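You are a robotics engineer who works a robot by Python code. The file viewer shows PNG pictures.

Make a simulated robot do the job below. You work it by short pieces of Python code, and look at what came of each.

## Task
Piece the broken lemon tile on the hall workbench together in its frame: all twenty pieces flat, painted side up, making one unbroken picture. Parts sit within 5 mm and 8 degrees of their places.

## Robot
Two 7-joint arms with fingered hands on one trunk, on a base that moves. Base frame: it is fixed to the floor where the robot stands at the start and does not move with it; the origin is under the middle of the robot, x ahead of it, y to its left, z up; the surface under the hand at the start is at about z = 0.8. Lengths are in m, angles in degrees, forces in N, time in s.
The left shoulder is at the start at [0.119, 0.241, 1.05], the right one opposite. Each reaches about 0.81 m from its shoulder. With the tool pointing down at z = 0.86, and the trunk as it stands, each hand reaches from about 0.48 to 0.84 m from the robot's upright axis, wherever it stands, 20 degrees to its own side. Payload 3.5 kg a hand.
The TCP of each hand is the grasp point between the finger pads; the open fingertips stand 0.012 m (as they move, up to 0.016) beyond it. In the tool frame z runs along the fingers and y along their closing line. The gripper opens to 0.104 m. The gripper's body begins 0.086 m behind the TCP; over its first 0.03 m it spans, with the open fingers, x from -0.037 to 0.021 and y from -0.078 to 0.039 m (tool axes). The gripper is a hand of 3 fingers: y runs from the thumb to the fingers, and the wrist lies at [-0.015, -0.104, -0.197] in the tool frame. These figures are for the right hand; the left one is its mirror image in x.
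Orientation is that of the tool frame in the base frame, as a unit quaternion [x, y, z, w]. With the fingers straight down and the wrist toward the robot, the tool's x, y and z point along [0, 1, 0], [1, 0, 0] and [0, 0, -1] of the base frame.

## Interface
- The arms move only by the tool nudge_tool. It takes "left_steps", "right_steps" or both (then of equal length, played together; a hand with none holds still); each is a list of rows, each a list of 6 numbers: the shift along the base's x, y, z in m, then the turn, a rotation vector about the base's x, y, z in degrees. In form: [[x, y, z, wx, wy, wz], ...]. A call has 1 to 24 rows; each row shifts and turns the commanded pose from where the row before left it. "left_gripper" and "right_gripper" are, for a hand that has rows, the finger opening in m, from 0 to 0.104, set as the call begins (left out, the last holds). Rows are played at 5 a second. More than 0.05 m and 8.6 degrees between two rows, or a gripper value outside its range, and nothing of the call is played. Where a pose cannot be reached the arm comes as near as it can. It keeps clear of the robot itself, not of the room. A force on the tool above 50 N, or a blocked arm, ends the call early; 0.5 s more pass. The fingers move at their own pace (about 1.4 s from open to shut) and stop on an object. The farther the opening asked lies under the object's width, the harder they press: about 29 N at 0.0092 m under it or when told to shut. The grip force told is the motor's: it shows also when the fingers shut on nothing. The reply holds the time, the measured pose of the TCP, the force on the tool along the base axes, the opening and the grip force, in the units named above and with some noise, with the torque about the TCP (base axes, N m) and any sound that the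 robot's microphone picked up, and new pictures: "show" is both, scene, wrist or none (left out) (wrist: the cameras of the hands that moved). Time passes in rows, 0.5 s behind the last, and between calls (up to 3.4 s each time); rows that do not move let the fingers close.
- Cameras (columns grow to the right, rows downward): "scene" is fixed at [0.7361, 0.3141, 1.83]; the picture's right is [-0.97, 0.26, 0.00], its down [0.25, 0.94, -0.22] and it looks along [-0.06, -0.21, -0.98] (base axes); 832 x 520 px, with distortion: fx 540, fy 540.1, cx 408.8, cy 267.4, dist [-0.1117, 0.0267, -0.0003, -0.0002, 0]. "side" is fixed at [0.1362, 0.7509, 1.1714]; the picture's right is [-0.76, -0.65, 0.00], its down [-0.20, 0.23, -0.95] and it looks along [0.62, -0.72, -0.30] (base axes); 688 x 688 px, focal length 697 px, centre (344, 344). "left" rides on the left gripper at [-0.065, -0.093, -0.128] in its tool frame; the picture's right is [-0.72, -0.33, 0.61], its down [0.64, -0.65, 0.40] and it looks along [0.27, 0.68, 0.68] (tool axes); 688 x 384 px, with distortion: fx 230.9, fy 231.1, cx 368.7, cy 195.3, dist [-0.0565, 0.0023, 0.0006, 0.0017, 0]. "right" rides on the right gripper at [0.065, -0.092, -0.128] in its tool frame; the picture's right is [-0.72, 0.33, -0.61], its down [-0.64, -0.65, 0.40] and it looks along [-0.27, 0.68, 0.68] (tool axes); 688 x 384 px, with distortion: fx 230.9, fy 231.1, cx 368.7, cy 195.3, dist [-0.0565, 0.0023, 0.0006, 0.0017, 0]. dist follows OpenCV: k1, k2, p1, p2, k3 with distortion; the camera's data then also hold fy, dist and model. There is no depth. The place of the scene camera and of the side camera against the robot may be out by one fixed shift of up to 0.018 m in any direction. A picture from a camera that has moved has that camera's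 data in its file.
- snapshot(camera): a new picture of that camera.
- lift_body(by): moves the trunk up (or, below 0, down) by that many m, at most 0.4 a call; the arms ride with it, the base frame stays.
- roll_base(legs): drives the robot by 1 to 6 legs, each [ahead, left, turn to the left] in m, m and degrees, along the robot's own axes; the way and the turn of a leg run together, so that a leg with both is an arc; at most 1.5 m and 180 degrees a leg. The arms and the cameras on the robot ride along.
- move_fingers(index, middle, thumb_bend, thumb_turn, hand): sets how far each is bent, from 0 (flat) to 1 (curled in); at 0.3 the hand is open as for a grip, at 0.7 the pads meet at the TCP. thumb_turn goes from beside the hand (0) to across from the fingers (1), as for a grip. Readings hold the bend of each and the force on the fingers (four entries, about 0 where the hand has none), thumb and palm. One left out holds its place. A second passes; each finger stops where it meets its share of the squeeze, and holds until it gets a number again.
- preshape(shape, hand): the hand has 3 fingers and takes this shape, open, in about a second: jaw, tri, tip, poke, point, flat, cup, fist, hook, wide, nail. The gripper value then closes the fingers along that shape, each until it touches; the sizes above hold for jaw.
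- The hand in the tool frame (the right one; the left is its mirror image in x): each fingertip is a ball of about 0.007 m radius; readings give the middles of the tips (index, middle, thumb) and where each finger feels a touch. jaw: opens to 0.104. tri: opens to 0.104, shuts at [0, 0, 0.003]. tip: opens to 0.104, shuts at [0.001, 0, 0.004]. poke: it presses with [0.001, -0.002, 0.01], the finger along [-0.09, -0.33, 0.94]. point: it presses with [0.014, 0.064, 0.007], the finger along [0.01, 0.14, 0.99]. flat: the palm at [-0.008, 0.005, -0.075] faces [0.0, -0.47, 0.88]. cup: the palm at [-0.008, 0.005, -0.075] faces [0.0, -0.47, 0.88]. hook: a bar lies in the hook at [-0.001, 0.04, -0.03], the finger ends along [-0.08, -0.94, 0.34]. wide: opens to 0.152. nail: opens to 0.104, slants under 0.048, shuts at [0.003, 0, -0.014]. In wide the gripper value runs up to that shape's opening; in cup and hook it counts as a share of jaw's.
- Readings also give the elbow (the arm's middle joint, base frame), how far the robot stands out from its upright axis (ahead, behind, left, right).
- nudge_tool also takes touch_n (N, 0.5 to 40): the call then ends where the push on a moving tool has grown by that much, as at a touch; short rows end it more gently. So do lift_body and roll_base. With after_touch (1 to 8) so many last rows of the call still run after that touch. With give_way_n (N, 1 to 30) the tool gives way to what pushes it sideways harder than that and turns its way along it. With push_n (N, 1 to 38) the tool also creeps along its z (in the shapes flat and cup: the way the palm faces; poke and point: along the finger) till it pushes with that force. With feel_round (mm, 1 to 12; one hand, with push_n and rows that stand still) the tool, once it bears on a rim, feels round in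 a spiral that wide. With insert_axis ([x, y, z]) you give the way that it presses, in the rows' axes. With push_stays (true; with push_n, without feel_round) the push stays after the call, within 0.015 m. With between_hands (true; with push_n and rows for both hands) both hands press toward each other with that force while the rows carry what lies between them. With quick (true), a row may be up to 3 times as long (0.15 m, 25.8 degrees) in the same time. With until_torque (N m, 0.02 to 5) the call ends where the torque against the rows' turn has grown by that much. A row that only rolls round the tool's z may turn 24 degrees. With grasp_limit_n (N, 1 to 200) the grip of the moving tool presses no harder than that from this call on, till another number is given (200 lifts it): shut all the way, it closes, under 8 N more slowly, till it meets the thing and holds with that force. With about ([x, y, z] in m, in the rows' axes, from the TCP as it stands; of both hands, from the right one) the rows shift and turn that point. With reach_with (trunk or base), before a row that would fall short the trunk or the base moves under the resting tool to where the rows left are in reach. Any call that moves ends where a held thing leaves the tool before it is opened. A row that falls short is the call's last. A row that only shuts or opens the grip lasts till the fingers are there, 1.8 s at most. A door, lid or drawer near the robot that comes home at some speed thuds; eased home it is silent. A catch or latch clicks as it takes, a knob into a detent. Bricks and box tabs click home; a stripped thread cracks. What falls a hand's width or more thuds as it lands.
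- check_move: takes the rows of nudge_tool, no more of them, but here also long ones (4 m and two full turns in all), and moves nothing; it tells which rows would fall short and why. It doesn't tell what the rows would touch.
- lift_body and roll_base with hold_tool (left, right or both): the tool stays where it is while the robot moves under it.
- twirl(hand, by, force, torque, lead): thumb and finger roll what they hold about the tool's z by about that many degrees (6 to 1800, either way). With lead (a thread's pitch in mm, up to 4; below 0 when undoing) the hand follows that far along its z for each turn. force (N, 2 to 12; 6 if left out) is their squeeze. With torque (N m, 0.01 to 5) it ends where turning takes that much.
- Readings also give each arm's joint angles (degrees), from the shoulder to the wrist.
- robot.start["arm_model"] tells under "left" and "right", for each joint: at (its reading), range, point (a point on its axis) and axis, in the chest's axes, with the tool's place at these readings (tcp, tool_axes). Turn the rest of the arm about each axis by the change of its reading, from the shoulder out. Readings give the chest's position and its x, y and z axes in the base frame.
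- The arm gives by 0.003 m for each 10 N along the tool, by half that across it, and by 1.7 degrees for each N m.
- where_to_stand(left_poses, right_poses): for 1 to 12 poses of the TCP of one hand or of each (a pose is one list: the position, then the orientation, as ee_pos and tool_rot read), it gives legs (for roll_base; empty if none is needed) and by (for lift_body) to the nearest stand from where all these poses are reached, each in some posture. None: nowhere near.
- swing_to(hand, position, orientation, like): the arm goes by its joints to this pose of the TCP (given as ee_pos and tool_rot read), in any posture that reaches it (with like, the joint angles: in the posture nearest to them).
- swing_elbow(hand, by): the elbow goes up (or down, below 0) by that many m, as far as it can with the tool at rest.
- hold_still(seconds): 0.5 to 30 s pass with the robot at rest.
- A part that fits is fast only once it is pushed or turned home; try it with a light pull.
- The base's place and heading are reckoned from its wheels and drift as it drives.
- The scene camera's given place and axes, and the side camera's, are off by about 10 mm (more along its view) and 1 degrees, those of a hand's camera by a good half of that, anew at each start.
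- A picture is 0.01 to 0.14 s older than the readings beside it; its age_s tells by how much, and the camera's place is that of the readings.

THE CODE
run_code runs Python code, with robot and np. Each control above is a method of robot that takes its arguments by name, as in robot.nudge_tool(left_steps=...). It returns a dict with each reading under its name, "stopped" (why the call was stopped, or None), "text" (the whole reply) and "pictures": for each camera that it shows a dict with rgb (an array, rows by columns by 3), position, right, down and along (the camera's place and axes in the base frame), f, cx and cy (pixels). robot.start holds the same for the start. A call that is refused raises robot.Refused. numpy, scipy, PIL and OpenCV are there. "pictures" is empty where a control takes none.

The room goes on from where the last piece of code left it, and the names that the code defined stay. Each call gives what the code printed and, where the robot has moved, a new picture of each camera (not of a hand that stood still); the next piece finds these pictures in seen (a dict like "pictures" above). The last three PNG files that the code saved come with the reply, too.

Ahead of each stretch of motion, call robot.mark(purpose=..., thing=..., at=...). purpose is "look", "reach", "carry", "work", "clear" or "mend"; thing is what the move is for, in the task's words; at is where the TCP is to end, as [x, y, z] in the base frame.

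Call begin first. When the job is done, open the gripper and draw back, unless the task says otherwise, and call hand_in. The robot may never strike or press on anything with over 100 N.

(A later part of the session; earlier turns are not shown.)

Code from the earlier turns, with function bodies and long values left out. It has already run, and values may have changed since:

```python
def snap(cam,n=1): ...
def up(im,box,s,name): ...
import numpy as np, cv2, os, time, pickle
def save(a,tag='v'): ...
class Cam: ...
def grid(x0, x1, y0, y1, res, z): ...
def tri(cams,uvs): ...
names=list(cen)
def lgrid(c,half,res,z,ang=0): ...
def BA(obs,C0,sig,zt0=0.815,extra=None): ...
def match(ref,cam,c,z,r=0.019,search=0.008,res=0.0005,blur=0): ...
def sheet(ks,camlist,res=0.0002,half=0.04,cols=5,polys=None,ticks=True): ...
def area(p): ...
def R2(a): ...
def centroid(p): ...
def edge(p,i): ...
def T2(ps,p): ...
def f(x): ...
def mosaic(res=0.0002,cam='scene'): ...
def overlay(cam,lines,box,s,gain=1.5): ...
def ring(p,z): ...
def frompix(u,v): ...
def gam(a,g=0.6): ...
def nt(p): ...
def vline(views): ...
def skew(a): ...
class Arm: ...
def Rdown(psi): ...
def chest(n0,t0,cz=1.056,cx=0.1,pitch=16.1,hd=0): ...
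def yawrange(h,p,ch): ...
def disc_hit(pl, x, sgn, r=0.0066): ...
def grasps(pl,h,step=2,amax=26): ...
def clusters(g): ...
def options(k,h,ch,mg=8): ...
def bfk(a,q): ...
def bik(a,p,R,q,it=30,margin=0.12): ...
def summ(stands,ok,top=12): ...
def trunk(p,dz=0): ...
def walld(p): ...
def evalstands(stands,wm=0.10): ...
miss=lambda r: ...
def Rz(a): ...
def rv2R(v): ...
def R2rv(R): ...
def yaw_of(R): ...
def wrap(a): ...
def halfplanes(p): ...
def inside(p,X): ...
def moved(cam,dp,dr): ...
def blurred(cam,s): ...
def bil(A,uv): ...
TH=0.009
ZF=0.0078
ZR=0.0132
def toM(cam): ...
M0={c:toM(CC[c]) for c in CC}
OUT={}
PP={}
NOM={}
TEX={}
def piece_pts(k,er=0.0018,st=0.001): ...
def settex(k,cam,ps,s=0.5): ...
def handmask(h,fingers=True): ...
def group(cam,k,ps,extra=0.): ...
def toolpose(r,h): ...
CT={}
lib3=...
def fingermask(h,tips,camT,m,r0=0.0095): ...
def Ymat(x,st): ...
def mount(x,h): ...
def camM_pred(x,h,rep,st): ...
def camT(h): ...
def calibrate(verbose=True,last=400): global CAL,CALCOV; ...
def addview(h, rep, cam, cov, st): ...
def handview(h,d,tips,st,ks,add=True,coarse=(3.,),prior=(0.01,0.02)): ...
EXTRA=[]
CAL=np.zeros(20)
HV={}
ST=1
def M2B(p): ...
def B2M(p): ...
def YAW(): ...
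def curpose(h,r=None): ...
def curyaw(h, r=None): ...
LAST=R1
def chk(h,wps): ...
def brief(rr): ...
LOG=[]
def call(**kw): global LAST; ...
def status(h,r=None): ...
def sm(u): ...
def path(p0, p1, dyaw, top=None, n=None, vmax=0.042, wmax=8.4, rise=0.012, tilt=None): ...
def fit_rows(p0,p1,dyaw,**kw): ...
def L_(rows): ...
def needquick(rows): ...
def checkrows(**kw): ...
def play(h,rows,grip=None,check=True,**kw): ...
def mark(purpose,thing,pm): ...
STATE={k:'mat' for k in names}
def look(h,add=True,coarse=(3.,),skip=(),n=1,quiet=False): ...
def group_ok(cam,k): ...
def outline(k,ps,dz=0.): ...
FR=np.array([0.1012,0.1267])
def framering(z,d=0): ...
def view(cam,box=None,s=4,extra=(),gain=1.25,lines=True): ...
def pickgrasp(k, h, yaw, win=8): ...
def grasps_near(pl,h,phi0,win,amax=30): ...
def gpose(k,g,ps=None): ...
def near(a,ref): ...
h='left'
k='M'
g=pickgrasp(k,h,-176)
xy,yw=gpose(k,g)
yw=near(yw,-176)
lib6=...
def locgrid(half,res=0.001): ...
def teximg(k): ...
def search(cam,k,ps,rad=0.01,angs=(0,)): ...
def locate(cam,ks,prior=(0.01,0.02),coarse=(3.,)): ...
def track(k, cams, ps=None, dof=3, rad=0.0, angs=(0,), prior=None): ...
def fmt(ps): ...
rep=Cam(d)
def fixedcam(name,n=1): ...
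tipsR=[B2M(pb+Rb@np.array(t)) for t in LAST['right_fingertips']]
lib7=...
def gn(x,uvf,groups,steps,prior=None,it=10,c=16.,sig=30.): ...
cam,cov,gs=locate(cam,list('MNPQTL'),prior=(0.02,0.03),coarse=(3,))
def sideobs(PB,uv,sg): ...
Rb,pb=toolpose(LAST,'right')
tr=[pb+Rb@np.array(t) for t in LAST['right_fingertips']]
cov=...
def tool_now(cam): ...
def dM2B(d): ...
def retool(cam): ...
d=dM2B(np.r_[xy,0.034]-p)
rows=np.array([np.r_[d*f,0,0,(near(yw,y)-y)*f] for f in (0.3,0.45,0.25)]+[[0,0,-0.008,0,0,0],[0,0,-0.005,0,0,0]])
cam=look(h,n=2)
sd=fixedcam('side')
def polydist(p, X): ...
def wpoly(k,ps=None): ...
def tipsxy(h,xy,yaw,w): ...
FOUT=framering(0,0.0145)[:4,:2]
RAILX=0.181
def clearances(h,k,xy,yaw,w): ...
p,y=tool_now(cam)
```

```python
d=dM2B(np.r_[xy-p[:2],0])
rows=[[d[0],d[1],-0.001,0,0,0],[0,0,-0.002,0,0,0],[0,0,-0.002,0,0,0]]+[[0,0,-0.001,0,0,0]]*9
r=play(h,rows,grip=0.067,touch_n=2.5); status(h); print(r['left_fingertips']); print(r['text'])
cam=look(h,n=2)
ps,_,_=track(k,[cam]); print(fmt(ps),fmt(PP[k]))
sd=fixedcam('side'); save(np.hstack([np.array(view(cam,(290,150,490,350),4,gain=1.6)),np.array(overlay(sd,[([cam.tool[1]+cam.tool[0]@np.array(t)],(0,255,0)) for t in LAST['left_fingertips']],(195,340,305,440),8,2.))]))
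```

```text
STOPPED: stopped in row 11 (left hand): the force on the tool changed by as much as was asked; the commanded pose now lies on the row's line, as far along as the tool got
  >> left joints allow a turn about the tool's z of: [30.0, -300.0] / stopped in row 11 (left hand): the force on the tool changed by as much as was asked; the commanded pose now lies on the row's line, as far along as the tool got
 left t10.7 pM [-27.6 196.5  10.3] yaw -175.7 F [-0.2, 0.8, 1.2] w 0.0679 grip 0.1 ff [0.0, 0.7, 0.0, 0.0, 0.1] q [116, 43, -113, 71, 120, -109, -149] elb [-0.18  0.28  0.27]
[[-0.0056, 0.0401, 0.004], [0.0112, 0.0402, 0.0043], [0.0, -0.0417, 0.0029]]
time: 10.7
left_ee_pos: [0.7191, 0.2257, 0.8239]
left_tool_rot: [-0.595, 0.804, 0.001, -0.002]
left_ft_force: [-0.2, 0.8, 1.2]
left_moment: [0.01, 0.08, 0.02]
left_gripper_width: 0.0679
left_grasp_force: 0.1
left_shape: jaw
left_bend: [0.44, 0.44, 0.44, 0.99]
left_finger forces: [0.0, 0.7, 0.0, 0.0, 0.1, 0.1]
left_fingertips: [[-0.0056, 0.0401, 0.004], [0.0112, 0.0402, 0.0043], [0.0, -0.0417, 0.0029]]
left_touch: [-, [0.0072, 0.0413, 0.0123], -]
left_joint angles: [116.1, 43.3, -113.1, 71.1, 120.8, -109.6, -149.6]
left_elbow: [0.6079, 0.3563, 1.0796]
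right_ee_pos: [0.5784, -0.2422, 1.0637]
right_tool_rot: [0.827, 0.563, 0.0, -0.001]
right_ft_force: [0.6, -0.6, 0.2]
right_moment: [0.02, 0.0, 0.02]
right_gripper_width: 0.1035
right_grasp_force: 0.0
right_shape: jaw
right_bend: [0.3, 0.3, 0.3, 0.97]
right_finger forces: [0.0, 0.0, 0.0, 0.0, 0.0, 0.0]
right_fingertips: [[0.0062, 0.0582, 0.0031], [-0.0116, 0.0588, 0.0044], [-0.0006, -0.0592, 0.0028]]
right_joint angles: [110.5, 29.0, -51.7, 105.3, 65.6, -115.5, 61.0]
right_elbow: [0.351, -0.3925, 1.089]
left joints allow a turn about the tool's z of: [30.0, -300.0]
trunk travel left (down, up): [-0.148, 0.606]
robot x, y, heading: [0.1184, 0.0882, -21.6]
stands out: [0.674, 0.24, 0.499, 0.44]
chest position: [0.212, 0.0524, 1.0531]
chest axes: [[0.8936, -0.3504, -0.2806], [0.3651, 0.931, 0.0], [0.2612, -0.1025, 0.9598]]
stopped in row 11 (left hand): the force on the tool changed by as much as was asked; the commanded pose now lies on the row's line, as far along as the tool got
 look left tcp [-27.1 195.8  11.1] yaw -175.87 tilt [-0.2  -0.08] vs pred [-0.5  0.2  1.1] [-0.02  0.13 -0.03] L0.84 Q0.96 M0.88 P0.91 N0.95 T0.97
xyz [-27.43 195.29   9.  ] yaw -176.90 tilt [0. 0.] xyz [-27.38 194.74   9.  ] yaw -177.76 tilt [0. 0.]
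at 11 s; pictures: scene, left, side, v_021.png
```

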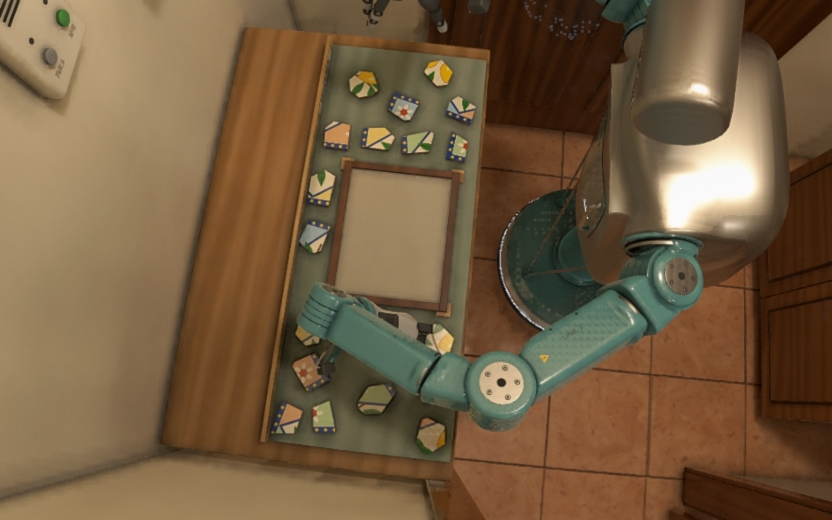

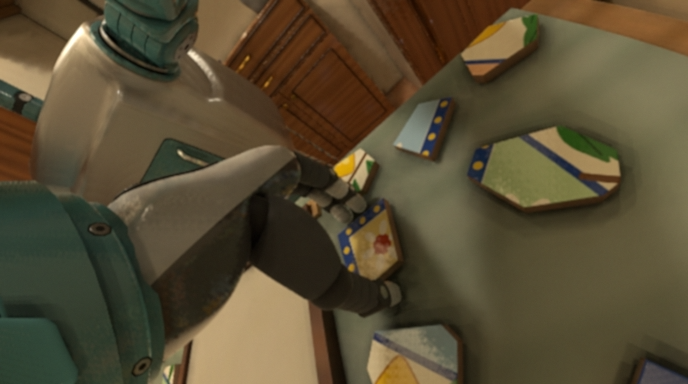

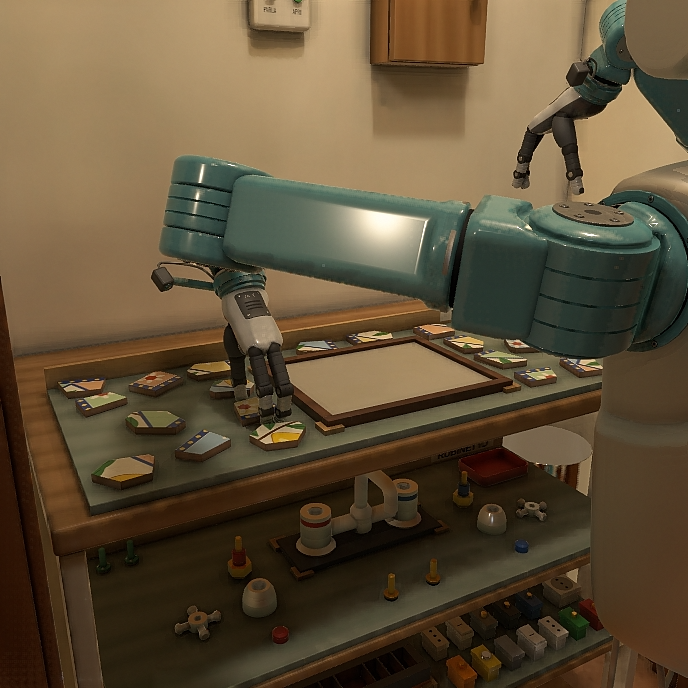

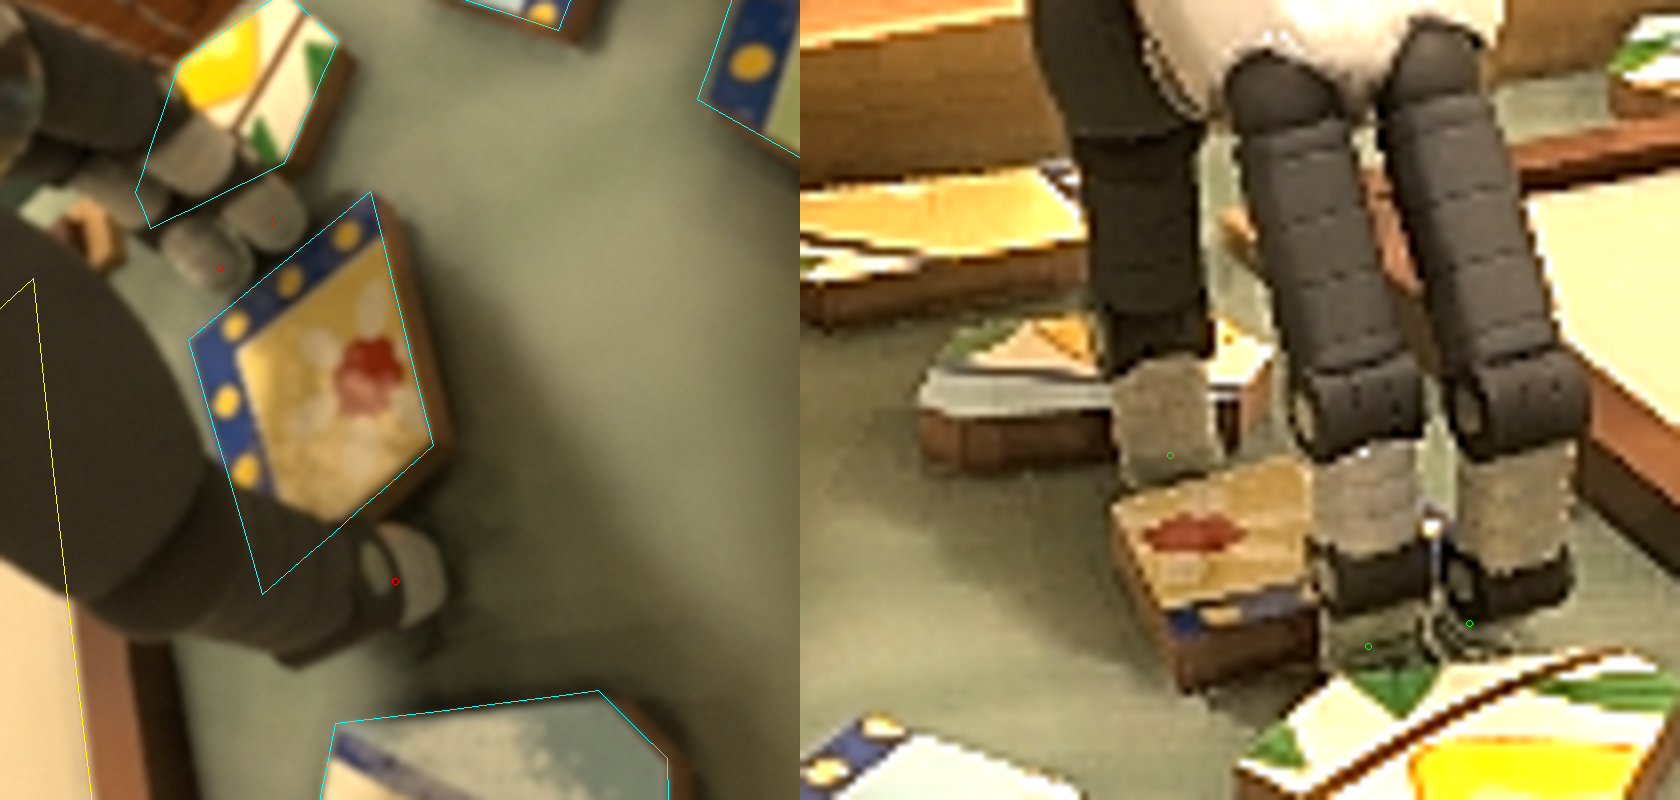

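```python
HV['Mtouch']=cam
lib8=r'''
GSIG=3.0; GLUM=0.5
def gn(x,uvf,groups,steps,prior=None,it=10,c=12.,sig=20.):
    x=np.array(x,float); n=len(x)
    Wd=np.eye(3)-(1-GLUM)*np.ones((3,3))/3
    for g in groups:
        g.setdefault('w',g['w0'].copy())
        if 'ij' not in g:
            ij=np.round(g['xy']/0.001).astype(int); ij-=ij.min(0); g['ij']=ij; g['sh']=tuple(ij.max(0)+1)
    def sm_(g,V):
        A=np.zeros(g['sh']+(V.shape[1],),np.float32); A[g['ij'][:,0],g['ij'][:,1]]=V
        return cv2.GaussianBlur(A,(0,0),GSIG,borderType=cv2.BORDER_CONSTANT).reshape(A.shape)[g['ij'][:,0],g['ij'][:,1]]
    for k in range(it):
        U=uvf(x); dU=[]
        for j in range(n):
            e=np.zeros(n); e[j]=steps[j]; dU.append([(a-b)/steps[j] for a,b in zip(uvf(x+e),U)])
        H=np.zeros((n,n)); b=np.zeros(n)
        for gi,g in enumerate(groups):
            S=bil(g['A'],U[gi]); I=S[:,:3]; ref=g['ref']; D=np.stack([dU[j][gi] for j in range(n)],-1)
            w=(g['w']+1e-4)[:,None]
            M_=sm_(g,np.c_[w,w*I,w*ref,w*I*ref,w*ref*ref,w*I*I,w*S[:,3:9]]); M_=M_[:,1:]/M_[:,:1]
            mI,mr=M_[:,0:3],M_[:,3:6]; cv_=M_[:,6:9]-mI*mr; vr=np.maximum(M_[:,9:12]-mr*mr,0); vi=np.maximum(M_[:,12:15]-mI*mI,0)
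            ag=np.sqrt((w*vi).sum()/(w*vr).sum())
            al=np.maximum((cv_.sum(1,keepdims=True)+150*ag)/(vr.sum(1,keepdims=True)+150),0.2*ag)
            a=np.maximum((cv_+100*al)/(vr+100),0)
            r=((I-mI-a*(ref-mr))/ag)@Wd
            J=(((S[:,3:6]-M_[:,15:18])/ag)@Wd)[:,:,None]*D[:,None,0]+(((S[:,6:9]-M_[:,18:21])/ag)@Wd)[:,:,None]*D[:,None,1]
            e2=(r**2).mean(1); cc=c*(2.0 if k<it//3 else 1.0); g['w']=g['w0']/(1+e2/cc**2)**2
            w=g['w']*g.get('k',1.); g['e']=np.sqrt(e2); g['rms']=np.sqrt((g['w']*e2).sum()/(g['w'].sum()+1e-6))
            if k==it-1:
                w0=(g['w0']/(1+e2/30**2)+1e-9)[:,None]; Im=(I-mI)@Wd; rm=(ref-mr)@Wd
                g['ncc']=float((w0*Im*rm).sum()/np.sqrt((w0*Im**2).sum()*(w0*rm**2).sum()+1e-9))
            Jw=(J*w[:,None,None]).reshape(-1,n); H+=Jw.T@J.reshape(-1,n)/sig**2; b+=1.15*Jw.T@r.ravel()/sig**2
        if prior is not None:
            H=H+np.diag(1/np.array(prior[1])**2); b=b+(x-prior[0])/np.array(prior[1])**2
        x=x-np.linalg.solve(H+1e-9*np.eye(n),b)
    return x,np.linalg.inv(H+1e-9*np.eye(n))
'''
open('lib8.py','w').write(lib8); exec(lib8)
for GSIG,GLUM in [(3,1.),(3,0.35),(2,0.35),(5,0.35)]:
    t0=time.time(); print('--',GSIG,GLUM)
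    for nm in ('M0','Mtouch'):
        c2,cov,gs=locate(HV[nm],list('MNPQTL'),coarse=(1.5,)); s_=''
        for k_ in 'MNPQTL':
            ps,cov,gg=track(k_,[c2]); 
            if gg: s_+=' %s(%.2f %.2f %.2f|%.2f)'%(k_,*((ps[1]-PP[k_][1])[:2]*1e3),np.degrees(wrap(yaw_of(ps[0])-yaw_of(PP[k_][0]))),gg[0]['ncc'])
        print(nm,(c2.p*1e3).round(2),s_)
    print(time.time()-t0)
ps,_,gg=track('M',[sd]); print(fmt(ps),gg[0]['ncc'])
```

```text
-- 3 1.0
M0 [ 73.99 283.48 184.07]  M(-0.19 -0.06 -0.48|0.88) N(0.13 -0.06 -0.05|0.93) P(0.06 -0.05 0.16|0.92) Q(0.10 0.02 -0.08|0.94) T(-0.14 -0.06 -0.00|0.96) L(0.07 0.05 -0.10|0.93)
Mtouch [ 65.48 274.85 144.55]  M(-0.13 0.11 -0.04|0.83) N(0.01 -0.01 -0.20|0.93) P(0.00 -0.04 0.11|0.90) Q(0.14 0.02 -0.03|0.94) T(-0.14 -0.07 0.22|0.94) L(0.07 0.03 -0.19|0.90)
2.092255115509033
-- 3 0.35
M0 [ 73.97 283.43 184.13]  M(-0.12 -0.00 -0.41|0.88) N(0.18 -0.12 0.05|0.90) P(0.00 -0.04 0.06|0.90) Q(0.14 0.01 0.01|0.90) T(-0.12 -0.06 -0.04|0.94) L(0.07 0.01 -0.15|0.90)
Mtouch [ 65.47 274.82 144.59]  M(-0.09 0.04 -0.26|0.85) N(0.09 -0.04 0.04|0.90) P(-0.04 -0.01 0.06|0.88) Q(0.16 0.01 -0.00|0.89) T(-0.12 -0.07 0.13|0.92) L(0.07 -0.01 -0.19|0.86)
2.5670042037963867
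-- 2 0.35
M0 [ 73.93 283.47 184.13]  M(-0.10 0.01 -0.35|0.87) N(0.06 0.01 -0.05|0.89) P(-0.00 -0.08 0.06|0.88) Q(0.12 0.01 0.05|0.87) T(-0.10 -0.06 -0.05|0.92) L(0.08 0.02 -0.15|0.88)
Mtouch [ 65.41 274.79 144.58]  M(-0.10 0.03 -0.32|0.84) N(0.01 0.10 0.01|0.88) P(-0.04 -0.07 0.09|0.85) Q(0.16 0.01 0.02|0.86) T(-0.12 -0.07 0.09|0.89) L(0.11 0.03 -0.15|0.84)
2.2306997776031494
-- 5 0.35
M0 [ 74.03 283.42 184.12]  M(-0.12 0.02 -0.37|0.90) N(0.25 -0.18 0.12|0.92) P(-0.06 0.03 0.04|0.92) Q(0.15 0.01 -0.02|0.93) T(-0.11 -0.06 -0.07|0.96) L(0.06 -0.01 -0.18|0.92)
Mtouch [ 65.57 274.89 144.56]  M(-0.08 0.22 0.21|0.87) N(0.15 -0.11 0.08|0.91) P(-0.10 0.07 0.02|0.91) Q(0.17 0.00 0.02|0.93) T(-0.12 -0.08 0.10|0.95) L(0.07 -0.06 -0.20|0.87)
2.0755128860473633
xyz [-27.31 195.33   9.  ] yaw -177.57 tilt [0. 0.] 0.47352830909011145
at 11 s; pictures: none, as the robot has not moved
```

```python
GSIG,GLUM=3.0,0.6
c2,cov,gs=locate(HV['Mtouch'],list('MNPQTL'),coarse=(1.5,)); retool(c2); ZTOUCH={'left':c2.tool[1][2]}; print(ZTOUCH, c2.tool[1])
def heldtex(k,cam,ps):
    # the piece as this camera sees it just before the grip
    g=group(cam,k,ps); X=TEX[k]['X']; ok=g['w0']>0
    return dict(X=X[ok],ref=bil(blurred(cam,0.5),cam.proj(g['Pw'][ok]))[:,:3])
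mark('reach','yellow corner piece of the lemon tile',np.r_[xy,0.014])
r=play(h,[[0,0,0.003,0,0,0]],check=False)
camA=look(h,n=2)
r=play(h,[[0]*6]*3,grip=0.0,grasp_limit_n=6,check=False); status(h); print(r['left_fingertips'],r.get('left_touch'))
camB=look(h,n=2,skip='M',add=False)
ps,_,gg=track(k,[camB],rad=0.004,angs=(-4,-2,0,2,4)); print(fmt(ps),fmt(PP[k]),gg[0]['ncc'])
sd=fixedcam('side'); save(np.hstack([np.array(view(camB,(290,150,490,350),4,gain=1.6)),np.array(overlay(sd,[],(195,340,305,440),8,2.))]))
```

```text
{'left': np.float64(0.011069342806577898)} [-0.02718341  0.19573992  0.01106934]
  >> left joints allow a turn about the tool's z of: [30.0, -300.0]
 look left tcp [-27.9 195.2  13. ] yaw -175.88 tilt [-0.11 -0.03] vs pred [-0.3 -0.6  0.5] [ 0.03 -0.04  0.02] L0.89 Q0.92 M0.84 P0.88 N0.92 T0.94
  >> left joints allow a turn about the tool's z of: [30.0, -300.0]
 left t12.8 pM [-28.  196.   12.2] yaw -175.7 F [0.5, 0.3, -0.1] w 0.0499 grip 5.9 ff [2.9, 2.4, 0.0, 0.1, 5.6] q [116, 43, -112, 71, 120, -109, -149] elb [-0.18  0.28  0.27]
[[-0.0064, 0.0314, 0.0039], [0.011, 0.0314, 0.0054], [0.0, -0.0339, 0.0036]] [[-0.0066, 0.0257, 0.0042], [0.0112, 0.0262, 0.0042], [0.0001, -0.0295, 0.0045]]
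 look left tcp [-27.7 195.2  13.1] yaw -175.88 tilt [-0.06 -0.07] vs pred [-0.4 -0.6  0.6] [-0.01 -0.04  0.01] L0.89 Q0.92 P0.88 N0.90 T0.94
xyz [-27.5 194.6   9. ] yaw -178.12 tilt [0. 0.] xyz [-27.38 194.74   9.  ] yaw -177.76 tilt [0. 0.] 0.8387833648841327
at 13 s; pictures: scene, left, side, v_022.png
```

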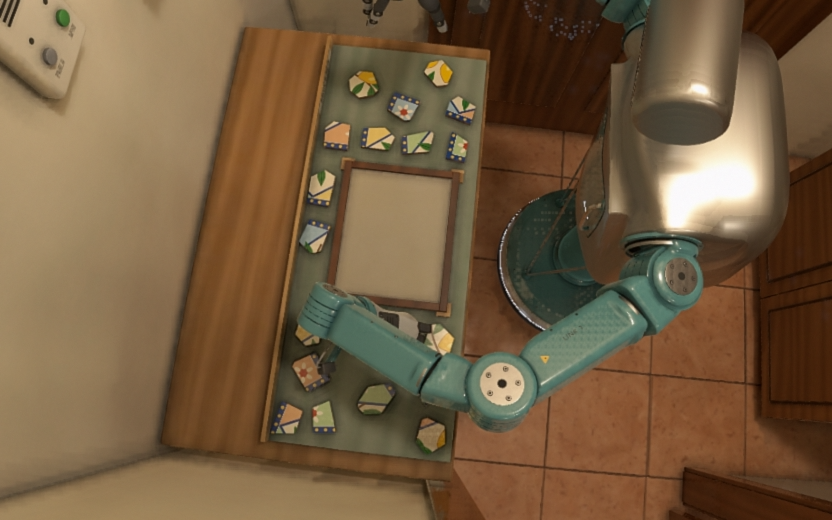

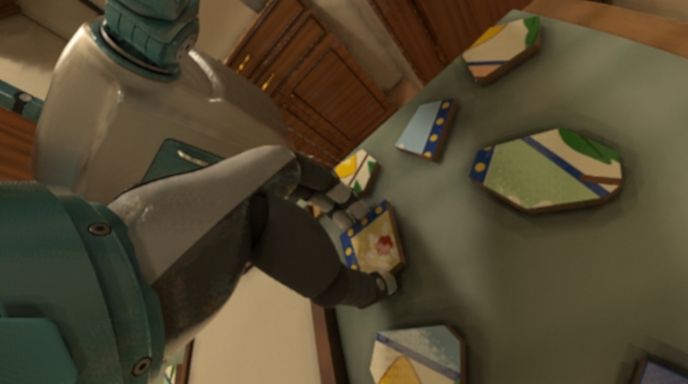

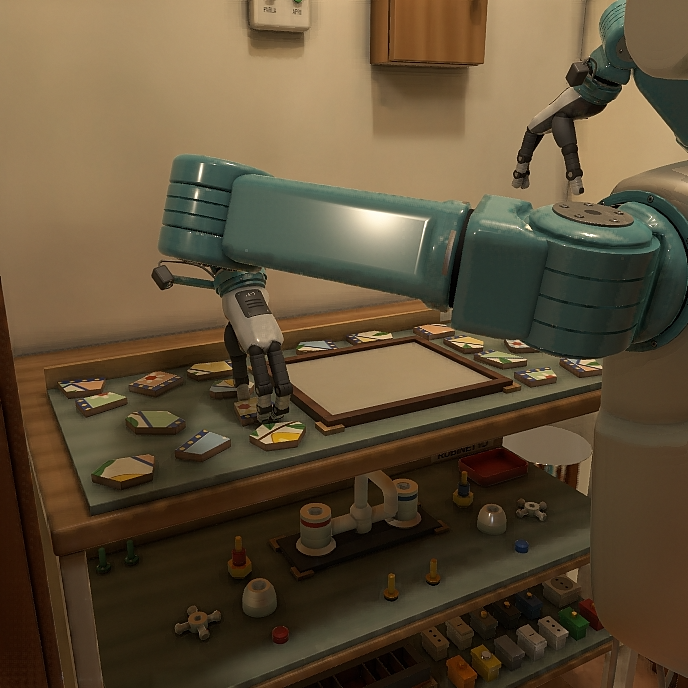

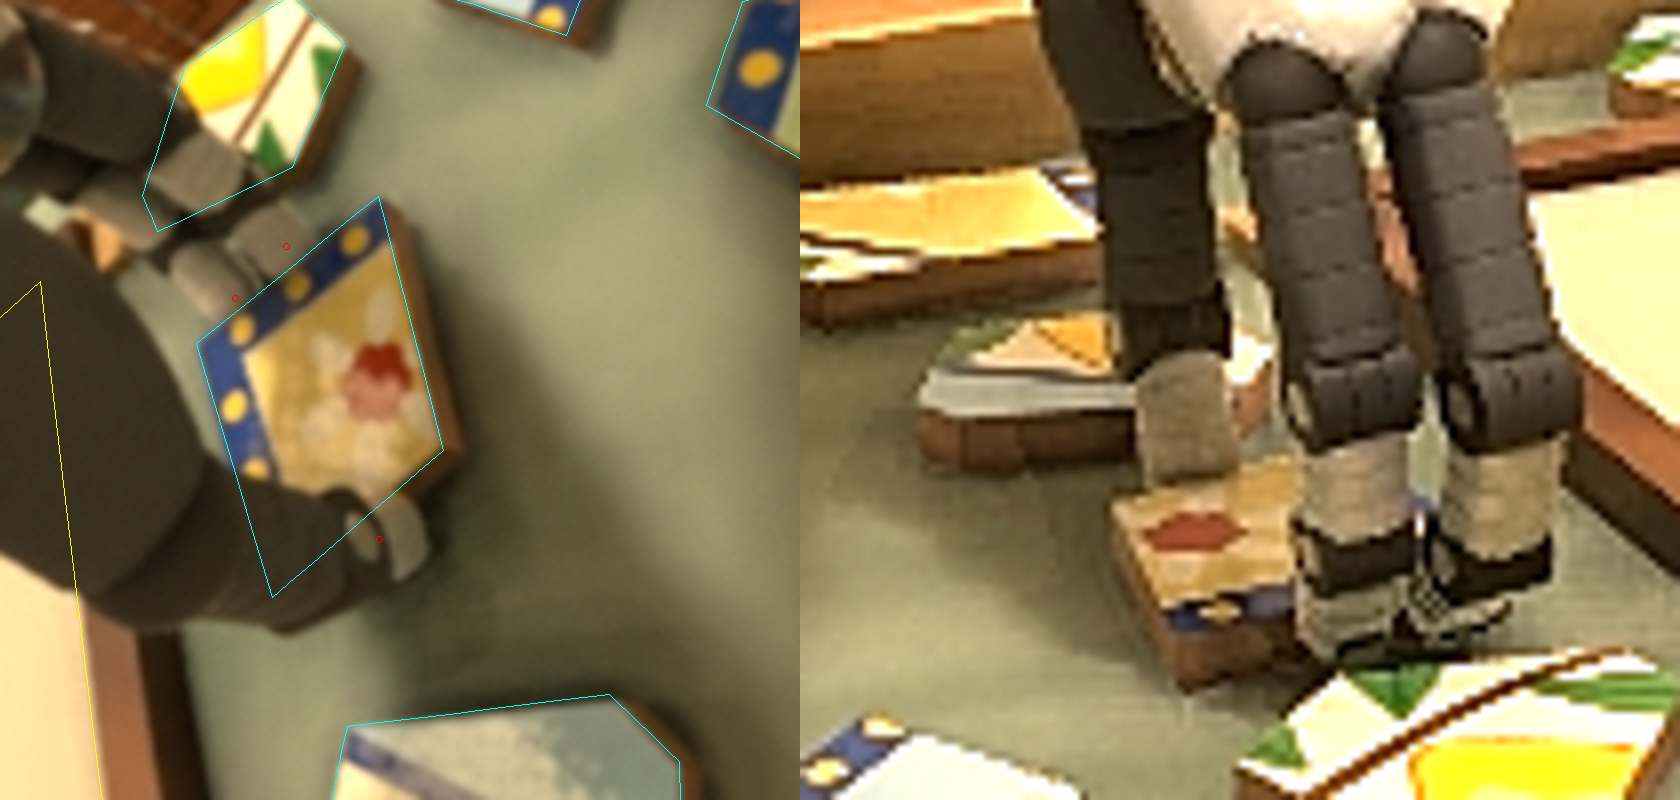

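```python
lib9=r'''
def rel(A,B): return A[0].T@B[0],A[0].T@(B[1]-A[1])
def comp(A,B): return A[0]@B[0],A[0]@B[1]+A[1]
def inv(A): return A[0].T,-A[0].T@A[1]
def withtex(k,tex,fn):
    old=TEX[k]; TEX[k]=tex
    try: return fn()
    finally: TEX[k]=old
HELD={}
def after_grip(h,k,camA,camB):
    # camA: before the fingers shut, camB: after; the piece still lies on the mat
    tex=heldtex(k,camA,PP[k])
    ps,_,gg=withtex(k,tex,lambda:track(k,[camB],rad=0.005,angs=(-6,-3,0,3,6)))
    p6,_,g6=withtex(k,tex,lambda:track(k,[camB],ps,dof=6,prior=[0.003,0.003,0.001,0.05,0.05,0.05]))
    print(' gripped',k,'moved',((ps[1]-PP[k][1])*1e3).round(2),'%.2f'%np.degrees(wrap(yaw_of(ps[0])-yaw_of(PP[k][0]))),'ncc %.2f'%gg[0]['ncc'],'6dof',((p6[1]-ps[1])*1e3).round(2),np.degrees(p6[0][:2,2]).round(1))
    PP[k]=ps; STATE[k]='held'; HELD[h]=dict(k=k,tex=heldtex(k,camB,ps),T=rel(camB.tool,ps),T0=rel(camB.tool,ps))
def held_pose(h,cam,quiet=False):
    H=HELD[h]; k=H['k']; ps=comp(cam.tool,H['T'])
    p6,cov,gg=withtex(k,H['tex'],lambda:track(k,[cam],ps,dof=6,prior=[0.003,0.003,0.0007,0.03,0.03,0.05]))
    T=rel(cam.tool,p6)
    if not quiet: print(' held',k,fmt(p6),'slip',((T[1]-H['T0'][1])*1e3).round(2),np.degrees(R2rv(T[0]@H['T0'][0].T)).round(2),'ncc %.2f'%gg[0]['ncc'])
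    H['T']=T; PP[k]=p6; return p6
def tool_for(h,xy,yaw,zc):
    # tool position and heading (map) that put the held piece's top centre at xy,zc with that turn
    T=HELD[h]['T']; R0=Rdown(0.); a=np.radians(yaw)-yaw_of(R0@T[0]); R=Rdown(a)
    return np.r_[xy,zc]-R@T[1],np.degrees(a)
'''
open('lib9.py','w').write(lib9); exec(lib9)
after_grip(h,k,camA,camB)
pt,yt=tool_for(h,NOM[k]+[-0.0015,-0.0015],0,ZR+TH+0.012); p,y=tool_now(camB); yt=near(yt,2); y=near(y,-176); print(p,y,pt,yt)
rows=fit_rows(M2B(p),M2B(pt),yt-y,top=M2B([0,0,0.058])[2],rise=0.014); print(len(rows),needquick(rows)); print(rows.round(4)[:6])
mark('carry','yellow corner piece of the lemon tile',pt-[0,0,0.012])
r=play(h,rows); status(h); print(r['left_fingertips'],r.get('left_touch'))
cam=look(h,n=3); calibrate(); retool(cam); ps=held_pose(h,cam)
save(view(cam,(290,130,520,350),6,gain=1.3))
```

```text
gripped M moved [ 0.1  -0.16  0.  ] -0.02 ncc 0.96 6dof [ 0.08  0.05 -0.03] [ 0.6 -0.5]
[-0.02773737  0.19523556  0.01305573] -175.87618254982695 [0.07310343 0.10064071 0.03825605] 1.9057025279374216
21 True
[[ 0.0000e+00  0.0000e+00  1.0400e-02  0.0000e+00  0.0000e+00  0.0000e+00]
 [ 5.0000e-04 -1.0000e-03  2.1100e-02  0.0000e+00  0.0000e+00  1.4552e+00]
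 [ 3.0000e-03 -6.4000e-03  1.3100e-02  0.0000e+00  0.0000e+00  9.1667e+00]
 [ 3.3000e-03 -6.9000e-03  0.0000e+00  0.0000e+00  0.0000e+00  9.9032e+00]
 [ 3.3000e-03 -6.9000e-03  0.0000e+00  0.0000e+00  0.0000e+00  9.9032e+00]
 [ 3.3000e-03 -6.9000e-03  0.0000e+00  0.0000e+00  0.0000e+00  9.9032e+00]]
STOPPED: stopped in row 18 (left hand): the held thing left the tool; the commanded pose is now the measured one
  >> left joints allow a turn about the tool's z of: [150.0, -190.0] / stopped in row 18 (left hand): the held thing left the tool; the commanded pose is now the measured one
 left t16.7 pM [ 51.6 121.2  59.1] yaw -36.9 F [0.2, -0.2, 0.3] w 0.0267 grip 0.0 ff [0.0, 0.0, 0.0, 0.0, 0.0] q [133, 60, -121, 102, 100, -43, 1] elb [-0.26  0.34  0.3 ]
[[-0.0057, 0.0194, 0.0052], [0.0114, 0.0218, 0.0038], [-0.0006, -0.0225, 0.0022]] None
 look left tcp [ 51.5 120.9  59.2] yaw -37.09 tilt [-0.1   0.26] vs pred [-0.5  0.8  1.3] [ 0.01 -0.03  0.03] L0.95 J0.95 O0.92 I0.92 F0.92
left mount mm [ 2.8 -3.2 -8.5] sd [0.8 0.7 0.9] deg [0.15 0.64 0.35]
right mount mm [  2.2  -0.4 -12.2] sd [1.2 1.  1.3] deg [-0.64 -0.27 -0.02]
scale 0.9928(0.0013) z 0.8134(0.0012) xy [0.6738 0.0339] [0.6 0.4] yaw -21.4 rms 0.8 9
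 held M xyz [ 50.62 120.09  54.97] yaw -39.65 tilt [ 0.8 -2.8] slip [-1.75  0.08 -0.08] [2.03 1.69 0.78] ncc 0.10
at 17 s; pictures: scene, left, side, v_023.png
```

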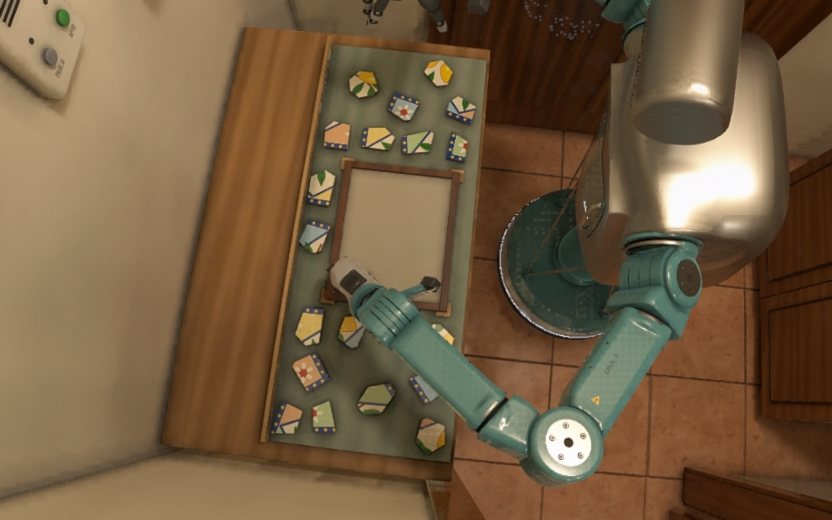

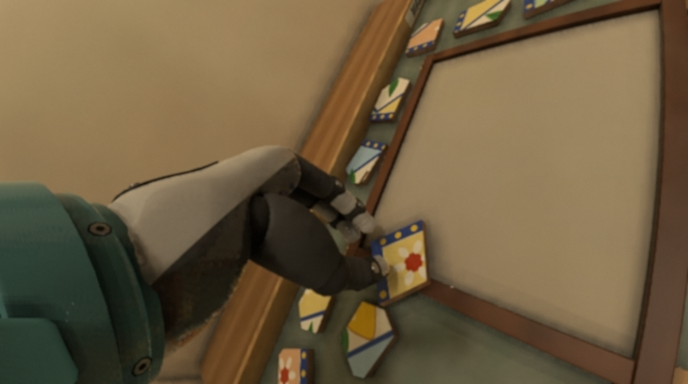

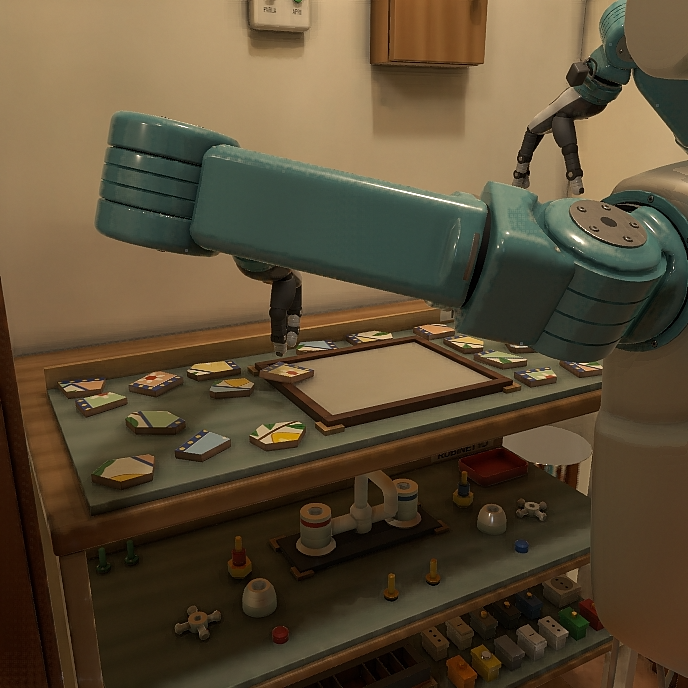

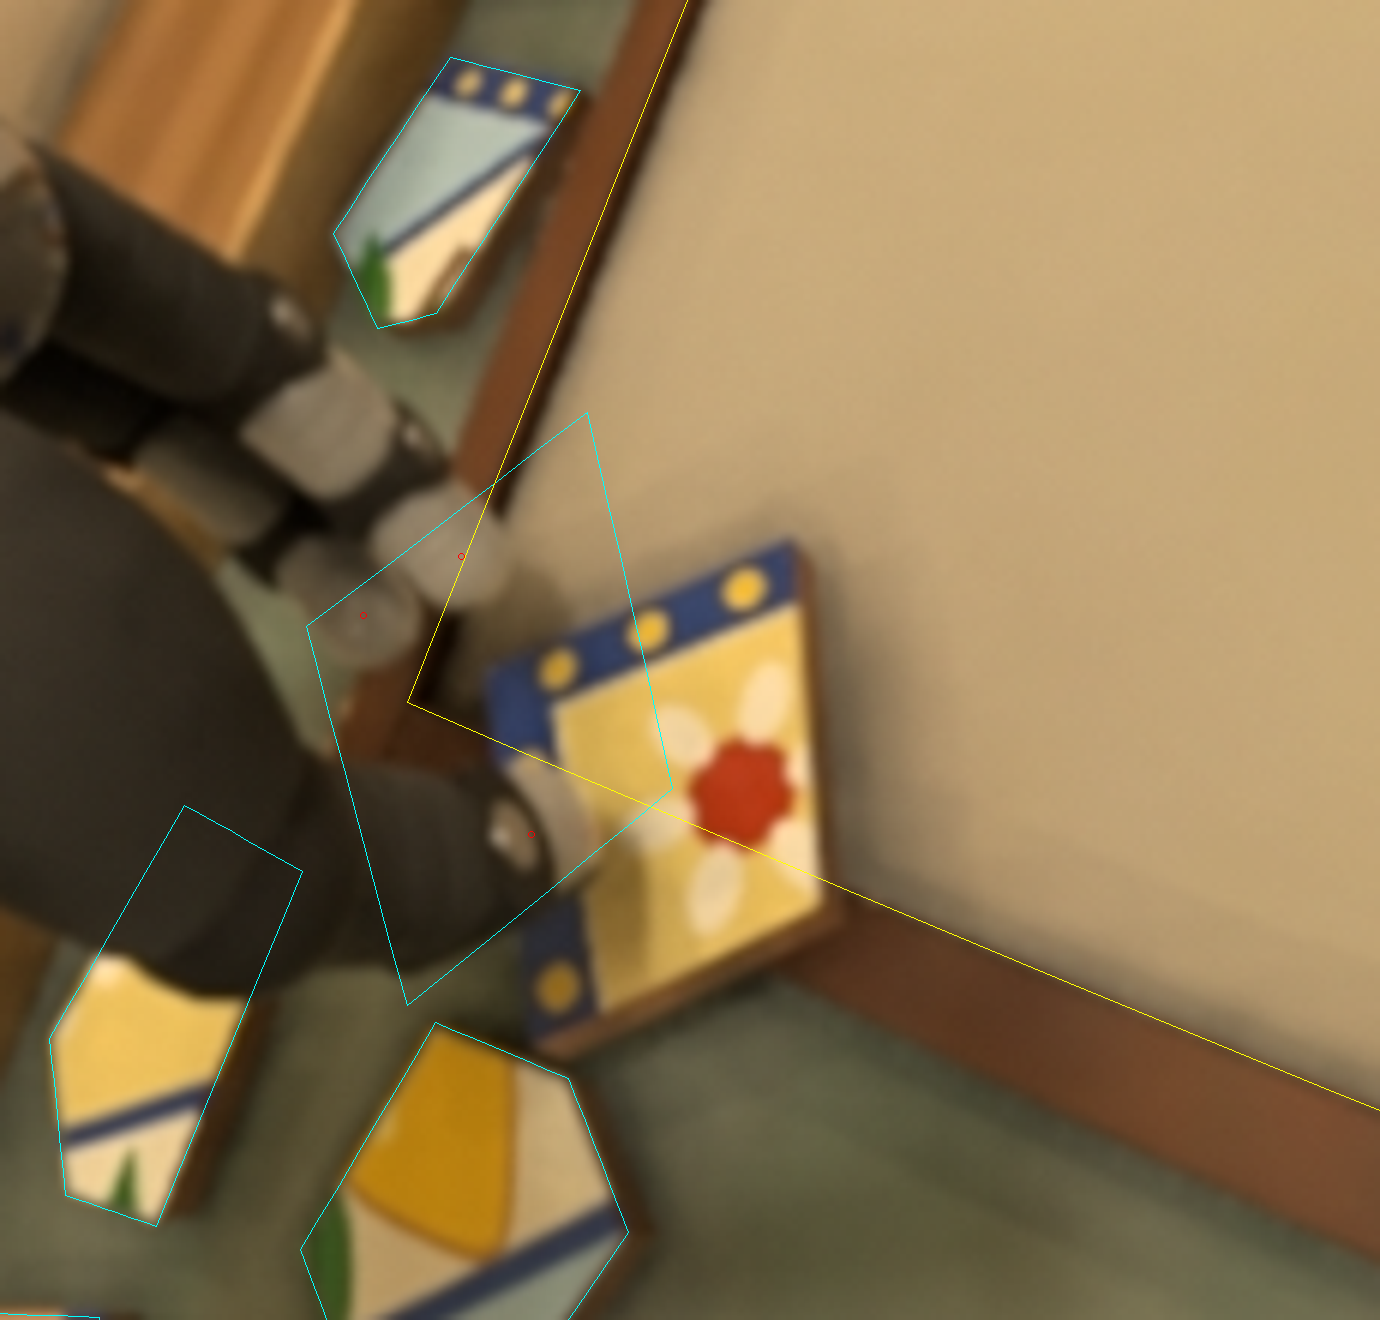

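```python
STATE['M']='loose'; HELD.pop('left',None)
sd=fixedcam('side',2); sc=fixedcam('scene',2)
best=max((search(cam,'M',(Rz(np.radians(a)),np.array([0.05,0.125,ZR+TH])),0.03) for a in range(-90,-20,5)),key=lambda a:a[0]); print(best[0],fmt(best[1]))
p6,cov,gg=track('M',[cam],best[1],dof=6); print(fmt(p6),[round(g['ncc'],2) for g in gg])
p6,cov,gg=track('M',[cam,sd],p6,dof=6); print(fmt(p6),[round(g['ncc'],2) for g in gg]); PP['M']=p6
for k_ in 'KLJION':
    ps,_,gg=track(k_,[sd,sc]); print(k_,((ps[1]-PP[k_][1])*1e3).round(2),[round(g['ncc'],2) for g in gg])
save(overlay(sd,[(outline('M',p6),(0,255,255)),(framering(ZR),(255,255,0))],(225,290,345,400),10,2.))
print(LOG[-1][1])
```

```text
0.8799433152443863 xyz [ 43.1  122.08  22.2 ] yaw -50.00 tilt [0. 0.]
xyz [ 43.46 122.    22.62] yaw -49.79 tilt [-0.3 -8.1] [0.88]
xyz [ 43.54 121.96  22.54] yaw -49.72 tilt [-0.1 -8.4] [0.88, 0.75]
K [0.08 0.11 0.  ] [0.84, 0.98]
L [0.   0.15 0.  ] [0.85, 0.77]
J [0.01 0.11 0.  ] [0.82, 1.0]
I [0.01 0.09 0.  ] [0.75, 1.0]
O [0.03 0.13 0.  ] [0.87, 0.98]
N [0.03 0.01 0.  ] [0.92, 0.19]
time: 16.7
left_ee_pos: [0.7651, 0.1277, 0.8723]
left_tool_rot: [0.962, 0.274, 0.002, -0.001]
left_ft_force: [0.2, -0.2, 0.3]
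left_moment: [-0.02, 0.02, 0.04]
left_gripper_width: 0.0267
left_grasp_force: 0.0
left_shape: jaw
left_bend: [0.59, 0.58, 0.59, 1.0]
left_finger forces: [0.0, 0.0, 0.0, 0.0, 0.0, 0.0]
left_fingertips: [[-0.0057, 0.0194, 0.0052], [0.0114, 0.0218, 0.0038], [-0.0006, -0.0225, 0.0022]]
left_joint angles: [133.6, 60.4, -121.7, 102.8, 100.3, -43.0, 1.2]
left_elbow: [0.5587, 0.4457, 1.1118]
right_ee_pos: [0.5788, -0.242, 1.0637]
right_tool_rot: [0.827, 0.563, 0.0, -0.001]
right_ft_force: [-0.4, -0.4, 0.7]
right_moment: [-0.02, -0.02, 0.0]
right_gripper_width: 0.1035
right_grasp_force: 0.1
right_shape: jaw
right_bend: [0.3, 0.3, 0.3, 0.97]
right_finger forces: [0.1, 0.0, 0.1, 0.0, 0.0, 0.0]
right_fingertips: [[0.0062, 0.0582, 0.0031], [-0.0116, 0.0588, 0.0044], [-0.0006, -0.0592, 0.0028]]
right_joint angles: [110.2, 28.8, -51.2, 105.3, 65.2, -115.8, 60.8]
right_elbow: [0.3512, -0.3949, 1.0833]
left joints allow a turn about the tool's z of: [150.0, -190.0]
trunk travel left (down, up): [-0.146, 0.608]
robot x, y, heading: [0.1184, 0.0883, -21.6]
stands out: [0.647, 0.24, 0.565, 0.439]
chest position: [0.2122, 0.0526, 1.0531]
chest axes: [[0.8935, -0.3503, -0.2808], [0.365, 0.931, -0.0002], [0.2615, -0.1023, 0.9598]]
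stopped in row 18 (left hand): the held thing left the tool; the commanded pose is now the measured one
at 17 s; pictures: v_024.png
```

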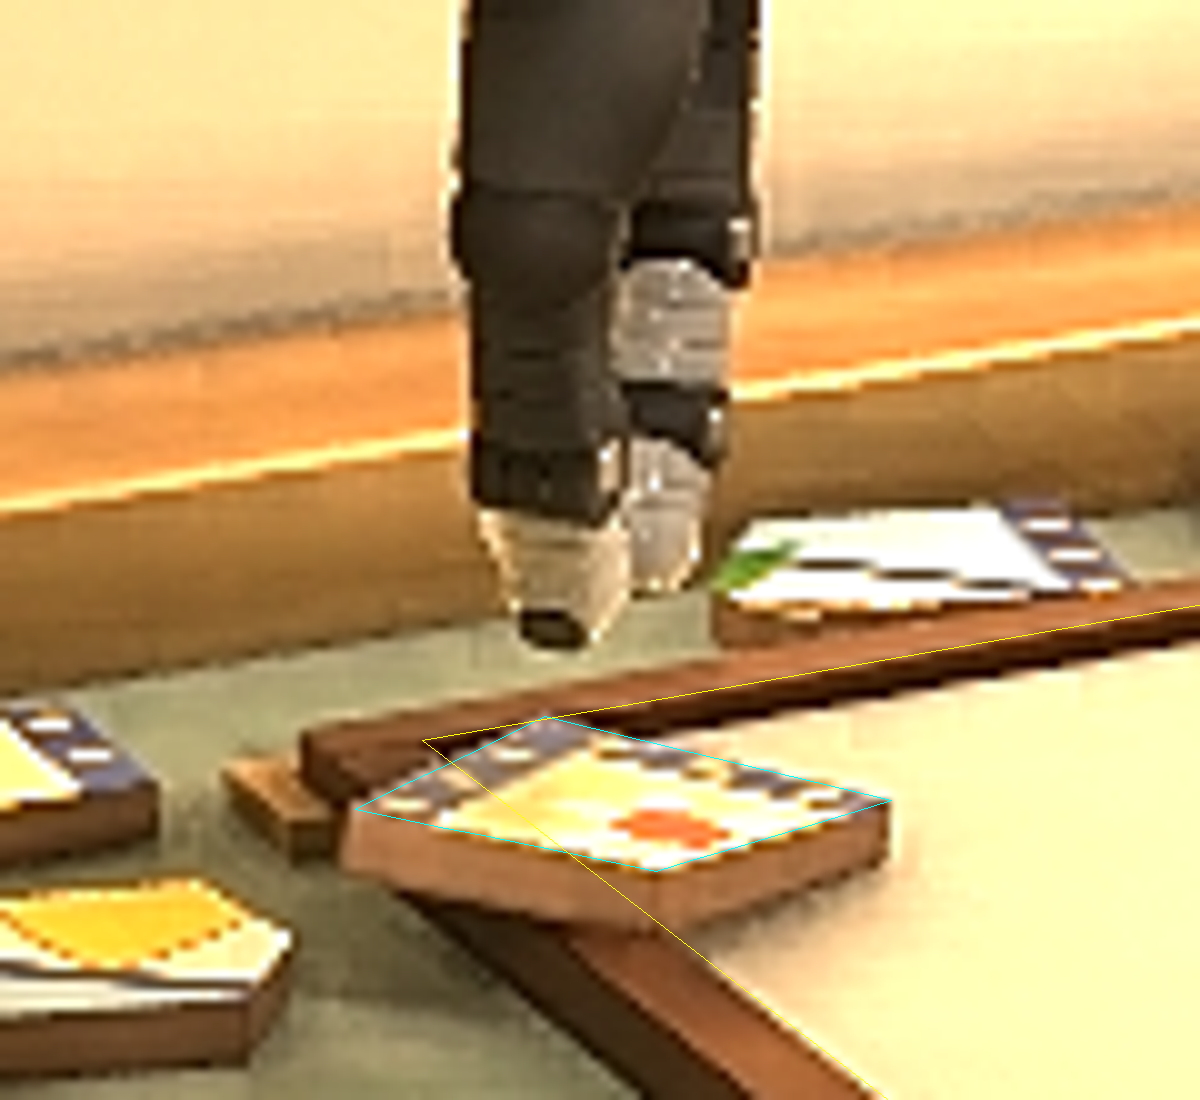

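```python
def ground(xy):
    xy=np.atleast_2d(xy); a=np.abs(xy)-FR; m=a.max(1); return np.where(m<0,ZF,np.where(m<0.0145,ZR,0.))
def tipclear(P_,r=0.007):
    a=np.arange(-r,r+1e-6,0.0007); X=np.stack(np.meshgrid(a,a),-1).reshape(-1,2); X=X[np.linalg.norm(X,axis=1)<r]
    return (P_[2]-np.sqrt(r*r-(X**2).sum(1))-ground(P_[:2]+X)).min()
Rm,pm=PP['M']
for e in (-0.006,-0.001,0.004):
  for w in (0.064,0.050):
    Rl=Rdown(np.radians(g['phi'])); l=Rl[:,0]
    Rt=Rm@Rl; pt=pm+Rm@(np.r_[g['pos'],0.0015]+l*(e-g['e']))
    T=[pt+Rt@np.array(t) for t in [(-0.006,w/2+0.0065,0.004),(0.011,w/2+0.0065,0.005),(0,-w/2-0.008,0.0035)]]
    print(e,w,[(t*1e3).round(0).tolist() for t in T],[round(tipclear(t)*1e3,1) for t in T])
print((outline('M',PP['M'],-TH)*1e3).round(1))
```

```text
-0.006 0.064 [[60.0, 87.0, 15.0], [72.0, 98.0, 16.0], [12.0, 148.0, 24.0]] [np.float64(0.0), np.float64(0.7), np.float64(17.3)]
-0.006 0.05 [[55.0, 92.0, 16.0], [68.0, 103.0, 16.0], [16.0, 143.0, 24.0]] [np.float64(0.8), np.float64(1.5), np.float64(3.7)]
-0.001 0.064 [[64.0, 90.0, 15.0], [76.0, 101.0, 16.0], [15.0, 152.0, 25.0]] [np.float64(0.5), np.float64(1.2), np.float64(17.8)]
-0.001 0.05 [[59.0, 95.0, 16.0], [71.0, 107.0, 17.0], [20.0, 146.0, 24.0]] [np.float64(1.3), np.float64(2.0), np.float64(6.7)]
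0.004 0.064 [[67.0, 93.0, 16.0], [80.0, 105.0, 17.0], [19.0, 155.0, 25.0]] [np.float64(1.0), np.float64(1.7), np.float64(18.3)]
0.004 0.05 [[63.0, 99.0, 17.0], [75.0, 110.0, 17.0], [24.0, 150.0, 25.0]] [np.float64(1.8), np.float64(2.5), np.float64(17.6)]
[[ 11.7 131.5  14.8]
 [ 41.  162.1  19.4]
 [ 79.5 118.1  12.9]
 [ 38.1  84.2   7.8]
 [ 11.7 131.5  14.8]]
at 17 s; pictures: none, as the robot has not moved
```

```python
lib10=r'''
def rows_to(cur,tgt,n,ease=True):
    # straight move between two tool poses on the map
    s,Ry,t=Ymat(CAL,ST); d=dM2B(tgt[1]-cur[1]); w=np.degrees(Ry@R2rv(tgt[0]@cur[0].T))
    u=np.linspace(0,1,n+1); f=np.diff(0.5*u+0.5*sm(u) if ease else u)
    return np.array([np.r_[d*a,w*a] for a in f])
'''
open('lib10.py','w').write(lib10); exec(lib10)
Rl=Rdown(np.radians(g['phi'])); GT=(Rm@Rl,pm+Rm@(np.r_[g['pos'],0.0015]+Rl[:,0]*0.001))
hov=(GT[0],GT[1]+Rm[:,2]*0.016)
rows=rows_to(cam.tool,hov,5); print(rows.sum(0))
mark('mend','yellow corner piece of the lemon tile',GT[1])
r=play(h,rows,grip=0.066); status(h)
cam=look(h,n=2); p6,_,gg=track('M',[cam],dof=6); print(fmt(p6),fmt(PP['M'])); print('err',((hov[1]-cam.tool[1])*1e3).round(1),np.degrees(R2rv(hov[0]@cam.tool[0].T)).round(1))
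sd=fixedcam('side'); save(np.hstack([np.array(view(cam,(290,150,490,350),4,gain=1.3)),np.array(overlay(sd,[],(235,300,345,400),8,2.))]))
```

```text
[-8.22806092e-03  2.51713292e-03 -1.88652146e-02  7.78041805e+00
 -2.42249235e+00 -1.09837924e+01]
  >> left joints allow a turn about the tool's z of: [150.0, -180.0]
 left t18.7 pM [ 42.  120.8  41.1] yaw -47.3 F [-0.8, 0.5, 0.4] w 0.0649 grip 0.2 ff [0.0, 0.0, 0.0, 0.0, 0.1] q [133, 57, -123, 102, 102, -45, -9] elb [-0.25  0.33  0.31]
 look left tcp [ 42.4 120.8  41.3] yaw -47.37 tilt [-0.21  8.1 ] vs pred [-1.2 -1.   0.2] [-0.03  0.07 -0.02] J0.92 I0.91
xyz [ 43.65 122.14  22.28] yaw -50.04 tilt [-0.5 -7.7] xyz [ 43.54 121.96  22.54] yaw -49.72 tilt [-0.1 -8.4]
err [ 0.5 -0.8 -1.4] [ 0.3 -0.3 -0.3]
at 19 s; pictures: scene, left, side, v_025.png
```

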